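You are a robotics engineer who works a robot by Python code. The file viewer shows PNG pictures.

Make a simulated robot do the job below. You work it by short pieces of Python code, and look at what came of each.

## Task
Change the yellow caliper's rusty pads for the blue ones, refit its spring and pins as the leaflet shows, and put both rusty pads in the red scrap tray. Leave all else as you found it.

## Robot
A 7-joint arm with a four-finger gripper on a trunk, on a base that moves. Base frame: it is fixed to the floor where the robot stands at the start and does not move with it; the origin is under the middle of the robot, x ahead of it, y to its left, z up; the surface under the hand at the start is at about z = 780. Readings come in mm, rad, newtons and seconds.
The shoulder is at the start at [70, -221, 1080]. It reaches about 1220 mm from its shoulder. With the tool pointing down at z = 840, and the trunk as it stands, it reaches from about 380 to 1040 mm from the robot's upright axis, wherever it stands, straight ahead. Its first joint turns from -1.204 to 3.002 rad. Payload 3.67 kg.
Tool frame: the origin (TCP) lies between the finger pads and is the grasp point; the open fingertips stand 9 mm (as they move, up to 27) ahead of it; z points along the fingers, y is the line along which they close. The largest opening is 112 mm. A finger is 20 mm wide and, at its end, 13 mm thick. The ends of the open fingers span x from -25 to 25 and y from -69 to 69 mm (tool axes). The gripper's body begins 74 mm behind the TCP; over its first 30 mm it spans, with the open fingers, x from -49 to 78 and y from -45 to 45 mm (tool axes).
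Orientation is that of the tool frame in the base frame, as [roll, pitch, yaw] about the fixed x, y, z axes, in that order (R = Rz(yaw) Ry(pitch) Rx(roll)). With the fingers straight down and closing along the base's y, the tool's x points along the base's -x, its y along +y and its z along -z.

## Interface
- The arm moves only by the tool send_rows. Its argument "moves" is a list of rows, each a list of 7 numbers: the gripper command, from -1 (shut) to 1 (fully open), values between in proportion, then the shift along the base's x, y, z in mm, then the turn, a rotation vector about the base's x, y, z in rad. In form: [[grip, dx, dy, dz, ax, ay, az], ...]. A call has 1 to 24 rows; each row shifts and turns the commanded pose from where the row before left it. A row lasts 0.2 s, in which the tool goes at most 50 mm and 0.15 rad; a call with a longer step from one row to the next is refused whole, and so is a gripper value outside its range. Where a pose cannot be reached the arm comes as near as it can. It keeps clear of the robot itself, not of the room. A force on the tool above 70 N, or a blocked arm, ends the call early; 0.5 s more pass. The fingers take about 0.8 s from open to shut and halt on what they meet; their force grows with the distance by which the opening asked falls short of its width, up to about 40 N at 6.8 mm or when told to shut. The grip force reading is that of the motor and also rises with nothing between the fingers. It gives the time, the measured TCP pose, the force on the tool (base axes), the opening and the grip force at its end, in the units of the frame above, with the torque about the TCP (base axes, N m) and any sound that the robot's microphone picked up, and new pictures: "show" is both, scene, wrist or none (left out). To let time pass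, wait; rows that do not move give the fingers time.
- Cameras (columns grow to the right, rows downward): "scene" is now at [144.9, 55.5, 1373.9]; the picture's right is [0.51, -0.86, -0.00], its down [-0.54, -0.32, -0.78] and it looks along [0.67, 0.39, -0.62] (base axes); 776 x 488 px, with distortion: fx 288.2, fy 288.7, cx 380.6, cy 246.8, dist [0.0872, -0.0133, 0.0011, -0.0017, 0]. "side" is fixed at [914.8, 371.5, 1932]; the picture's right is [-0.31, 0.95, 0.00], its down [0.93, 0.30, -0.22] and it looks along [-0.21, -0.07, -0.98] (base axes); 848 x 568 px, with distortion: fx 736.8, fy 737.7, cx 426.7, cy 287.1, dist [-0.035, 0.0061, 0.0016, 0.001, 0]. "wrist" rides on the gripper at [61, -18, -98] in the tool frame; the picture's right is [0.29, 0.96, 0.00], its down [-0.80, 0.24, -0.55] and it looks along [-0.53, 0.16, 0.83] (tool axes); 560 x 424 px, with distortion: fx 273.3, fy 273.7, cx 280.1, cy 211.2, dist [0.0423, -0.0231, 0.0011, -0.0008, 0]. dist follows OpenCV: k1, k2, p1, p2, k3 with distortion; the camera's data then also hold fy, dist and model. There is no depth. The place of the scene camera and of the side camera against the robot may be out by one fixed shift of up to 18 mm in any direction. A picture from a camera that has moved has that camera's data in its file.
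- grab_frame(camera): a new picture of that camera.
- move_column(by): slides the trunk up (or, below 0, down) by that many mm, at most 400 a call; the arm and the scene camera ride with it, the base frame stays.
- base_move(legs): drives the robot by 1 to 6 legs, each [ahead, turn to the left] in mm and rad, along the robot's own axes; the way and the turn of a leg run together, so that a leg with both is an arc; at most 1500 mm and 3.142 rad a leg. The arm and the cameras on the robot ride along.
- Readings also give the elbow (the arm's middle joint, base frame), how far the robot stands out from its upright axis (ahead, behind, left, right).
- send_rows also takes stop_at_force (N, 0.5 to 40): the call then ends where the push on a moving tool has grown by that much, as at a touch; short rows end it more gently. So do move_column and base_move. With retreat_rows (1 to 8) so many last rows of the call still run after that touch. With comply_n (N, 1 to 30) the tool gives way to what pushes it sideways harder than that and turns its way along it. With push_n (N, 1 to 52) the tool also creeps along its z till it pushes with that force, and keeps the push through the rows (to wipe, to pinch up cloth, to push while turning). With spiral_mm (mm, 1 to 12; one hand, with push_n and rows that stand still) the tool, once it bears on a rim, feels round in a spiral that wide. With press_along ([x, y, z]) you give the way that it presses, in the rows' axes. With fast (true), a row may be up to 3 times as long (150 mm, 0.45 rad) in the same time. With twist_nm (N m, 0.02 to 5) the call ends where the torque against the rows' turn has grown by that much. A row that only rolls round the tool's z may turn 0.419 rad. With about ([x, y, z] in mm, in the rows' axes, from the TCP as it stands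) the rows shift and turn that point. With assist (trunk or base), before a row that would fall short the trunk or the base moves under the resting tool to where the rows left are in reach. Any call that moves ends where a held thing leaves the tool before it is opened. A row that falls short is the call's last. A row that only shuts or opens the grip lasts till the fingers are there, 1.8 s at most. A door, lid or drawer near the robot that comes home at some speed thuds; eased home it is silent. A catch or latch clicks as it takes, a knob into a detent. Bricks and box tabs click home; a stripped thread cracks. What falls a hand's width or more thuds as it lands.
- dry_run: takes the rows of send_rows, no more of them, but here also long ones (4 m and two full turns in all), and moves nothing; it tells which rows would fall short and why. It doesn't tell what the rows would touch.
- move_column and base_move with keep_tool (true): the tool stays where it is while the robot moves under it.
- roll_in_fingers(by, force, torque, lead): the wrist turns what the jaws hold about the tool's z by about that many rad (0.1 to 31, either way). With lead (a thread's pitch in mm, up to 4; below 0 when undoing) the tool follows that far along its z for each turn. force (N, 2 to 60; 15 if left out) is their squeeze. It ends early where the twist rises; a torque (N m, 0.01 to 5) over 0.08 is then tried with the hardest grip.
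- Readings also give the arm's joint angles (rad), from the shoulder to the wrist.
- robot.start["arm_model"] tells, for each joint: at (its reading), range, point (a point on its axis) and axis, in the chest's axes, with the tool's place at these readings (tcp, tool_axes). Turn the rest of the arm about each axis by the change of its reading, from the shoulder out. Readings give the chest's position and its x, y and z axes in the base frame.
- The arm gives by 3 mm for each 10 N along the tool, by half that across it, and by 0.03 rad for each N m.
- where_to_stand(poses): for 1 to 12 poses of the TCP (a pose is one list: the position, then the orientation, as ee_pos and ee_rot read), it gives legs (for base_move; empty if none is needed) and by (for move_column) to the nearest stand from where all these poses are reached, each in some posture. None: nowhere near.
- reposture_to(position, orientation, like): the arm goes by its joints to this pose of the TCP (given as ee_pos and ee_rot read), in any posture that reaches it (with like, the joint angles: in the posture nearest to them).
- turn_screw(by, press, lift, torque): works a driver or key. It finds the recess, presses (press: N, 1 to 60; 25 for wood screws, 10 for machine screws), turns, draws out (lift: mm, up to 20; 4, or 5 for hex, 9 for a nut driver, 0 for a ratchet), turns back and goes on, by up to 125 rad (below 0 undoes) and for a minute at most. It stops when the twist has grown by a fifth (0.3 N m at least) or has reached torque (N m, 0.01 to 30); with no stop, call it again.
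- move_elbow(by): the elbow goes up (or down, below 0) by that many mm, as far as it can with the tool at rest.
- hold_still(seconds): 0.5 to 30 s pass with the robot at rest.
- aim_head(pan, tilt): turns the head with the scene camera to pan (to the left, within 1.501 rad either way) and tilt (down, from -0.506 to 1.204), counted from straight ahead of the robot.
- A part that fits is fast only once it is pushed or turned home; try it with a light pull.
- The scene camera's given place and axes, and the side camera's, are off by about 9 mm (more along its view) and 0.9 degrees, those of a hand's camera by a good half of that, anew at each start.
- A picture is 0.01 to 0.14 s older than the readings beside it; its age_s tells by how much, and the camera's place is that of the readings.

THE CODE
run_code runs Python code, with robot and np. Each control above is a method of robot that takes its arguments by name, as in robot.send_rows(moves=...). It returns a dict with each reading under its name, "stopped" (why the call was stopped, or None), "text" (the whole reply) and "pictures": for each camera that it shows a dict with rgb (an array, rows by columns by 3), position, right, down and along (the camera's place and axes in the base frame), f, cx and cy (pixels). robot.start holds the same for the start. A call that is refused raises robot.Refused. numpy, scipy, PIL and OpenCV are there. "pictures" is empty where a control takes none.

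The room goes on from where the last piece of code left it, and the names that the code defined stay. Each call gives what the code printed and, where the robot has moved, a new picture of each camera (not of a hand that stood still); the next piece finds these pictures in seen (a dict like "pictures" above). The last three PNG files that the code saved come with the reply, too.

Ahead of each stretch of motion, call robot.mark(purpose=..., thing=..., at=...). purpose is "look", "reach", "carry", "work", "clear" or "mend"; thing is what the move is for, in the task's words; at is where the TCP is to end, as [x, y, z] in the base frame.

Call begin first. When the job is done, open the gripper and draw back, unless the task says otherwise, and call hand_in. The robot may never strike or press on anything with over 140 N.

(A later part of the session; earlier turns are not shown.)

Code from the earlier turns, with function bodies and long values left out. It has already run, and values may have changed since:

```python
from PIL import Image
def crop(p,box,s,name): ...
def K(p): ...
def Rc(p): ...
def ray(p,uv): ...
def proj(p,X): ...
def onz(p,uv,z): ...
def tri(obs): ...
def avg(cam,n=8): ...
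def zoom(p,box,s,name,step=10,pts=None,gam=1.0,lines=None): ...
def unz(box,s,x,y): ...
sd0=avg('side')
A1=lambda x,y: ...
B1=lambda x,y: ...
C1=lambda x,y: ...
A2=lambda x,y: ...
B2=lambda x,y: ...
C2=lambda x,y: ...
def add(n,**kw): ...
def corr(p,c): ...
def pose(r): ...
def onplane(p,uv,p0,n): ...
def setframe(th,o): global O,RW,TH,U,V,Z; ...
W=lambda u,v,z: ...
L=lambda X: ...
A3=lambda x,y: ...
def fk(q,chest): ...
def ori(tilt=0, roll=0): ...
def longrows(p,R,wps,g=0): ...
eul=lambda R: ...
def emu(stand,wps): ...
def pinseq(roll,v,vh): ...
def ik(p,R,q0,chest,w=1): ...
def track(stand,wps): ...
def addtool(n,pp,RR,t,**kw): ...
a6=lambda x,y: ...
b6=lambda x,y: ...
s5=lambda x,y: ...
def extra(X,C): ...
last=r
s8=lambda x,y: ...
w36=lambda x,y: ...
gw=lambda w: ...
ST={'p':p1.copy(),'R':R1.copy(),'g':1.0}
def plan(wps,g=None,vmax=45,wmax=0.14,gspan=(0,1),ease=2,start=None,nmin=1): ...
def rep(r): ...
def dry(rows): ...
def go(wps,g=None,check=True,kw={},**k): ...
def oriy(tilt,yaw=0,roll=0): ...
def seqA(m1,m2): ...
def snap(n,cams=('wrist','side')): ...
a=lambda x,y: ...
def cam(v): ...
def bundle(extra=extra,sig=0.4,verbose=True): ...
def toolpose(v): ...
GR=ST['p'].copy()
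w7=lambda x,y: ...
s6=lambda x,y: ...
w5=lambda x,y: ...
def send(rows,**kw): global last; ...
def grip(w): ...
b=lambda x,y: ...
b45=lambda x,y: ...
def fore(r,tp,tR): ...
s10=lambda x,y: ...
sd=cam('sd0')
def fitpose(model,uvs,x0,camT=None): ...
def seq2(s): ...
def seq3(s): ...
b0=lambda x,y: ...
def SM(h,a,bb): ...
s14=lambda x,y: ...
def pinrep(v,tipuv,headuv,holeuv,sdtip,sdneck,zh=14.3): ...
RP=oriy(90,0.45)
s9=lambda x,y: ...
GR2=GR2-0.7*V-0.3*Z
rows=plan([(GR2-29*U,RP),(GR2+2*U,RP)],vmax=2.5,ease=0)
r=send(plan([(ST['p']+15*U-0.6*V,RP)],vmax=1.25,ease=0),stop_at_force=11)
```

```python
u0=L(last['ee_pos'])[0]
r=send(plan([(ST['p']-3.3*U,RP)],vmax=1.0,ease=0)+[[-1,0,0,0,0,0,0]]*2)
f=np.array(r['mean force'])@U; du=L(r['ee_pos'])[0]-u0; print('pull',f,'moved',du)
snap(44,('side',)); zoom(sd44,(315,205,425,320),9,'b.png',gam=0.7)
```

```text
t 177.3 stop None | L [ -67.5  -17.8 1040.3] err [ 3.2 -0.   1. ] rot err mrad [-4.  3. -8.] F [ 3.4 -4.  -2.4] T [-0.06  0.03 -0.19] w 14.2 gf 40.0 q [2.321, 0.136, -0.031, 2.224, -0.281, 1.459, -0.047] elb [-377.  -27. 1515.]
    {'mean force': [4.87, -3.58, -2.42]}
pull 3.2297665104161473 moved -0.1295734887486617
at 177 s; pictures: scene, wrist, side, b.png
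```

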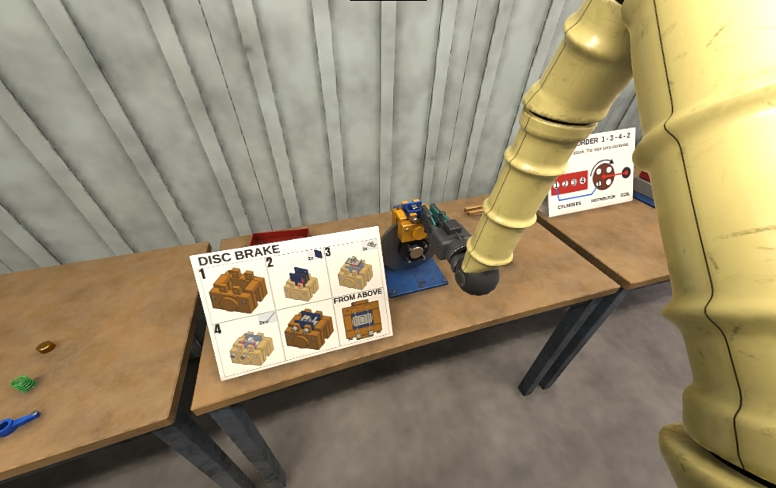

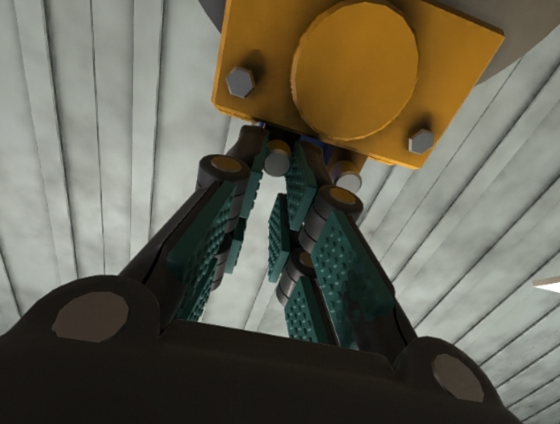

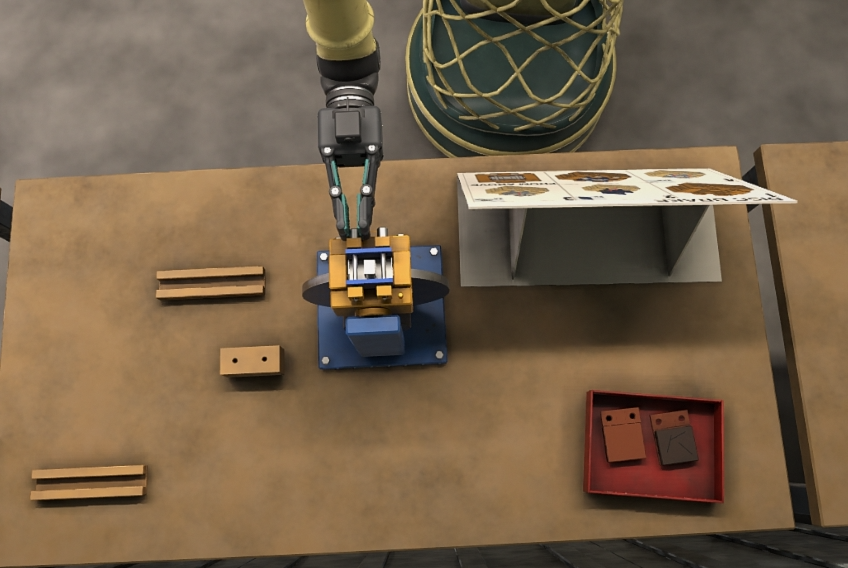

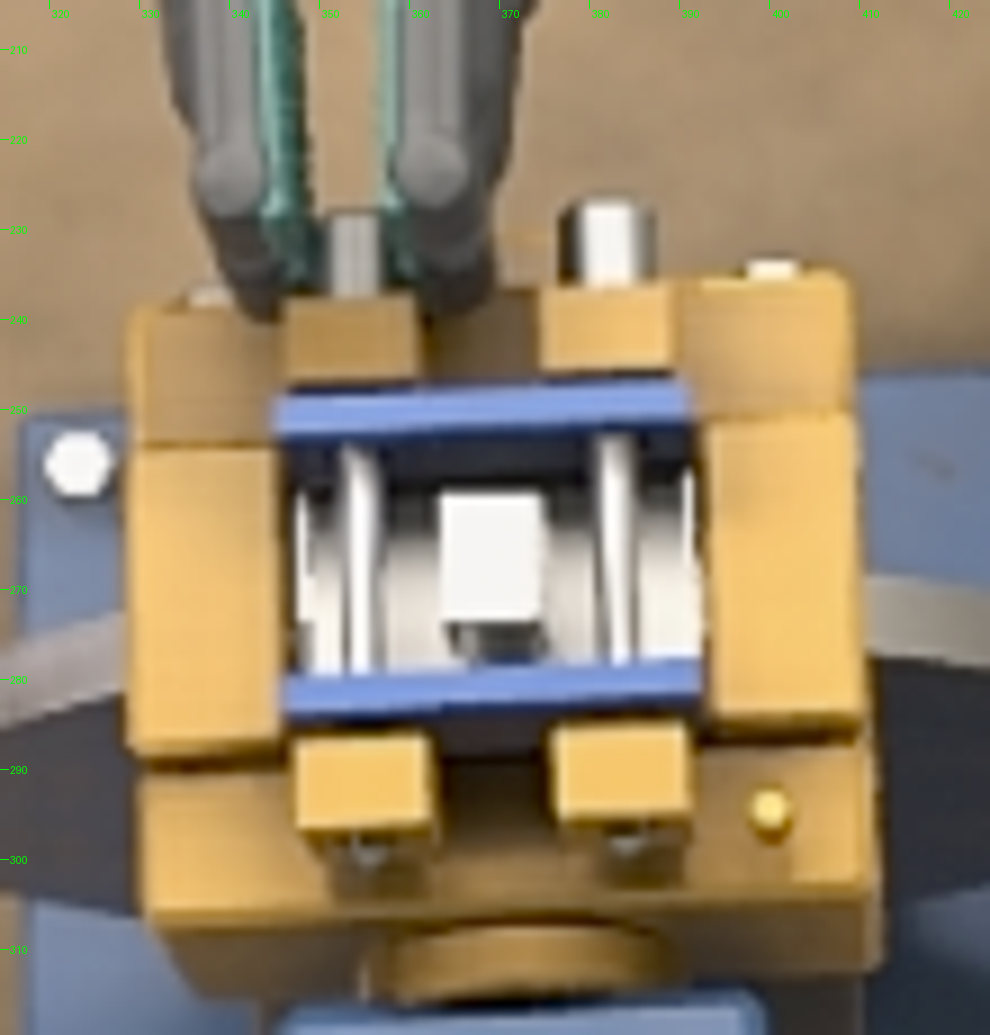

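```python
P_=ST['p'].copy(); END=W(-175,-60,1130)
robot.mark(purpose='clear',thing="right pin",at=END.tolist())
send(grip(26))
go([(P_-32*U,ori(90)),(END,ori(62))],1.0,gspan=(0.35,1))
snap(45,('wrist','side','scene'))
zoom(sd45,(315,205,425,320),9,'a.png',gam=0.7)
zoom(wr45,(230,0,450,170),5,'b.png',gam=0.7)
d=np.abs(sd45['rgb'].astype(float)-sd0['rgb']).max(2); Image.fromarray(np.clip(d*3,0,255).astype(np.uint8)).save('c.png')
```

```text
t 178.7 stop None | L [ -67.2  -18.  1040.5] err [ 3.5 -0.1  1.2] rot err mrad [-6.  8. -6.] F [-0.8  0.2  0.2] T [-0.01  0.02  0.01] w 26.4 gf 0.1 q [2.323, 0.136, -0.031, 2.222, -0.283, 1.456, -0.047] elb [-378.  -28. 1514.]
    {'mean force': [0.54, 0.09, -1.13]}
t 181.0 stop None | L [-171.5  -58.8 1130.5] err [3.5 1.2 0.5] rot err mrad [-8.  3. -1.] F [-0.9  1.2 -0.7] T [-0.02 -0.01 -0.01] w 112.1 gf 0.0 q [2.801, 0.073, -0.227, 2.407, -0.532, 0.733, 0.218] elb [-563.   27. 1666.]
at 181 s; pictures: scene, wrist, side, a.png, b.png, c.png
```

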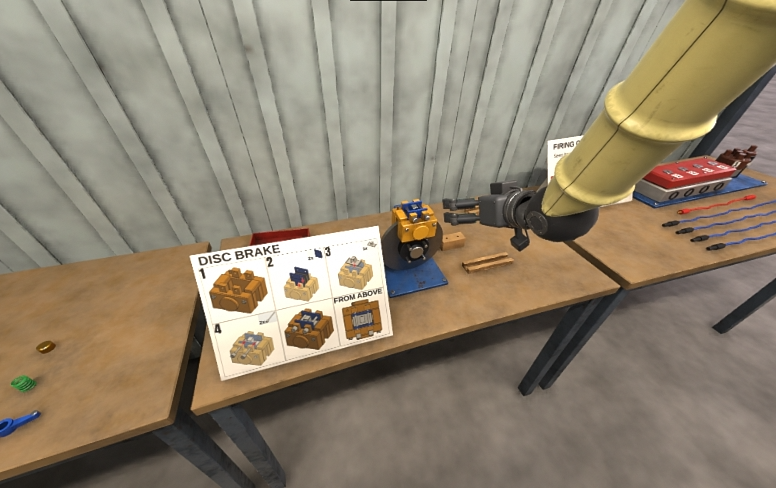

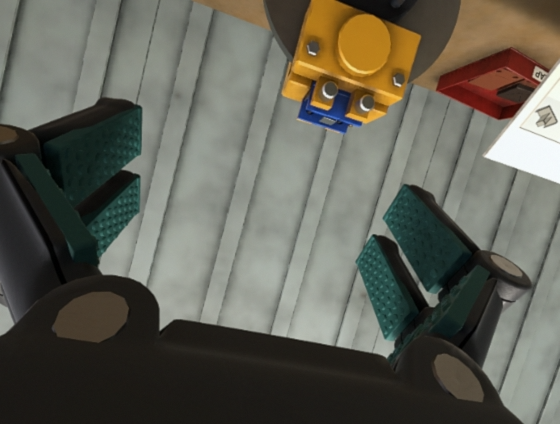

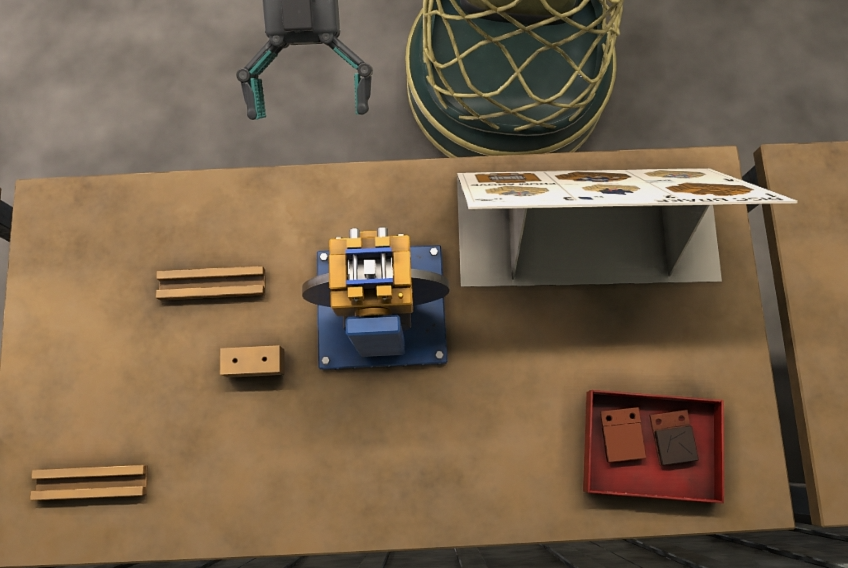

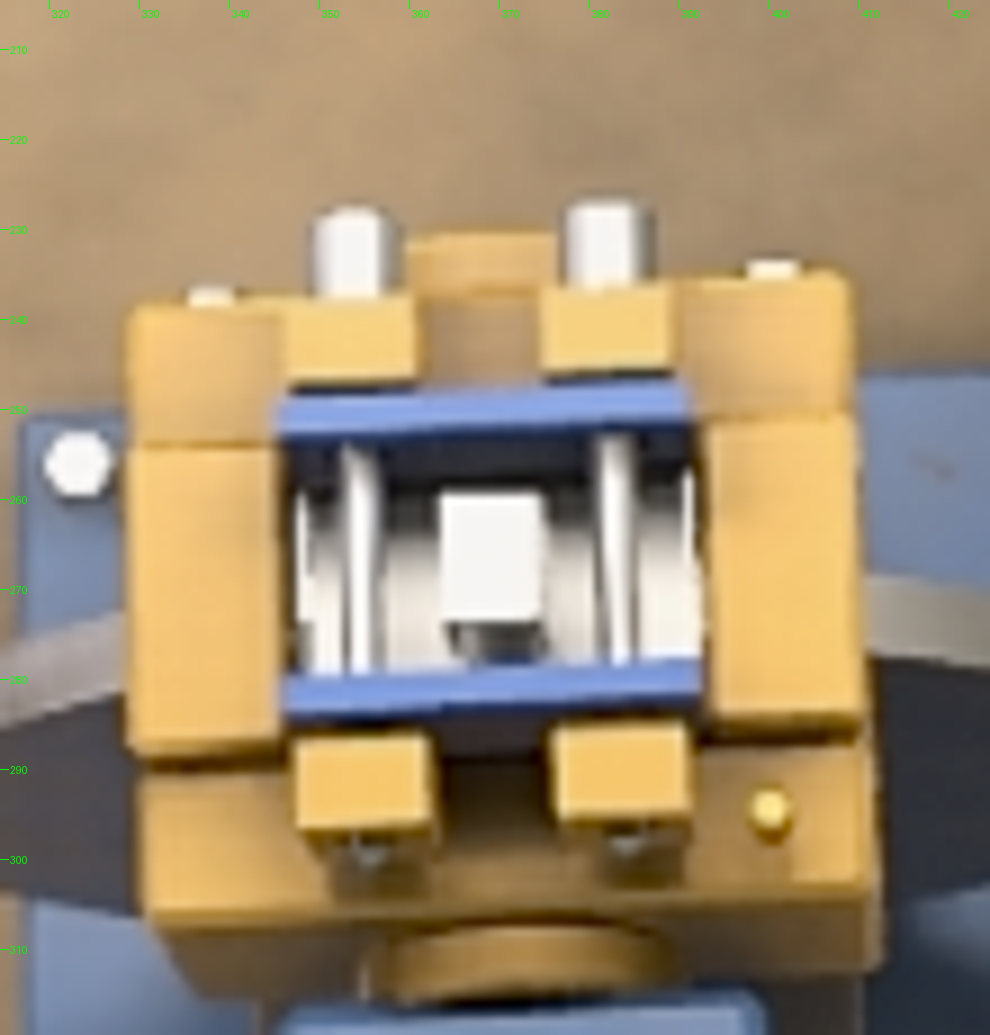

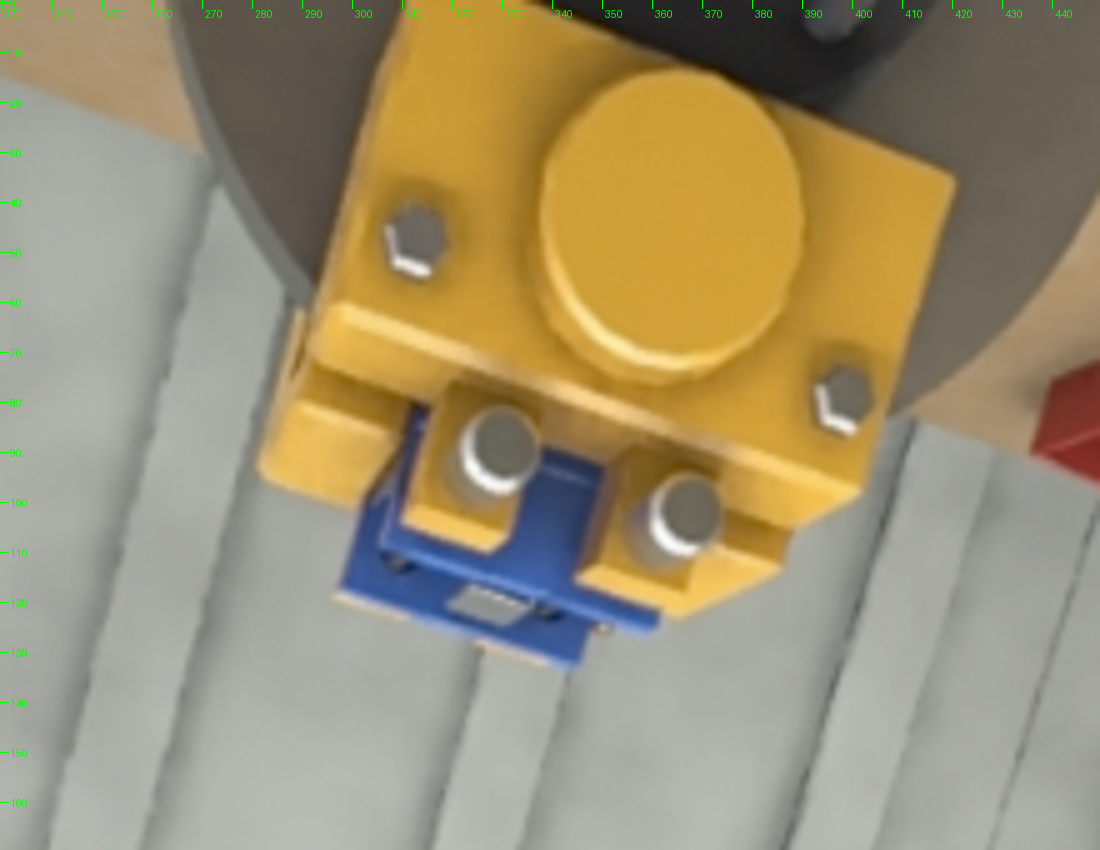

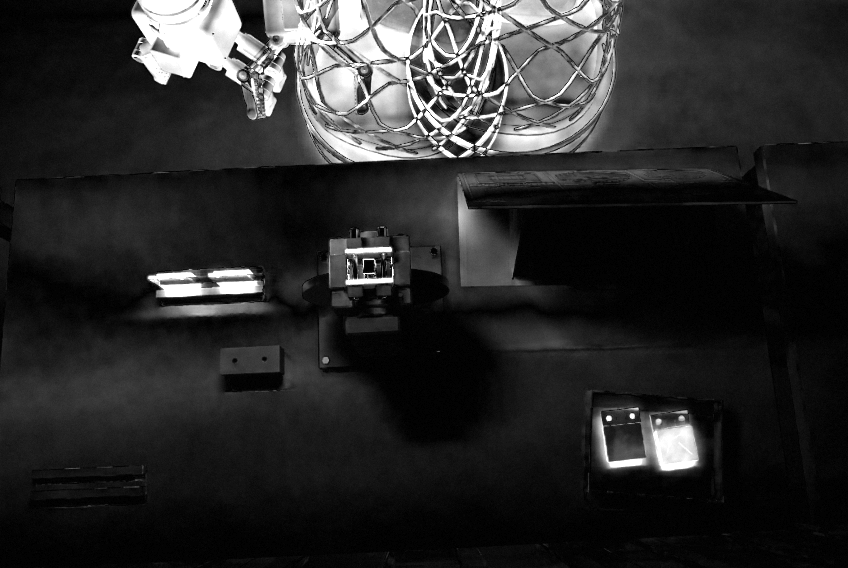

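Request:
hand_in()

```text
Handed in.
```

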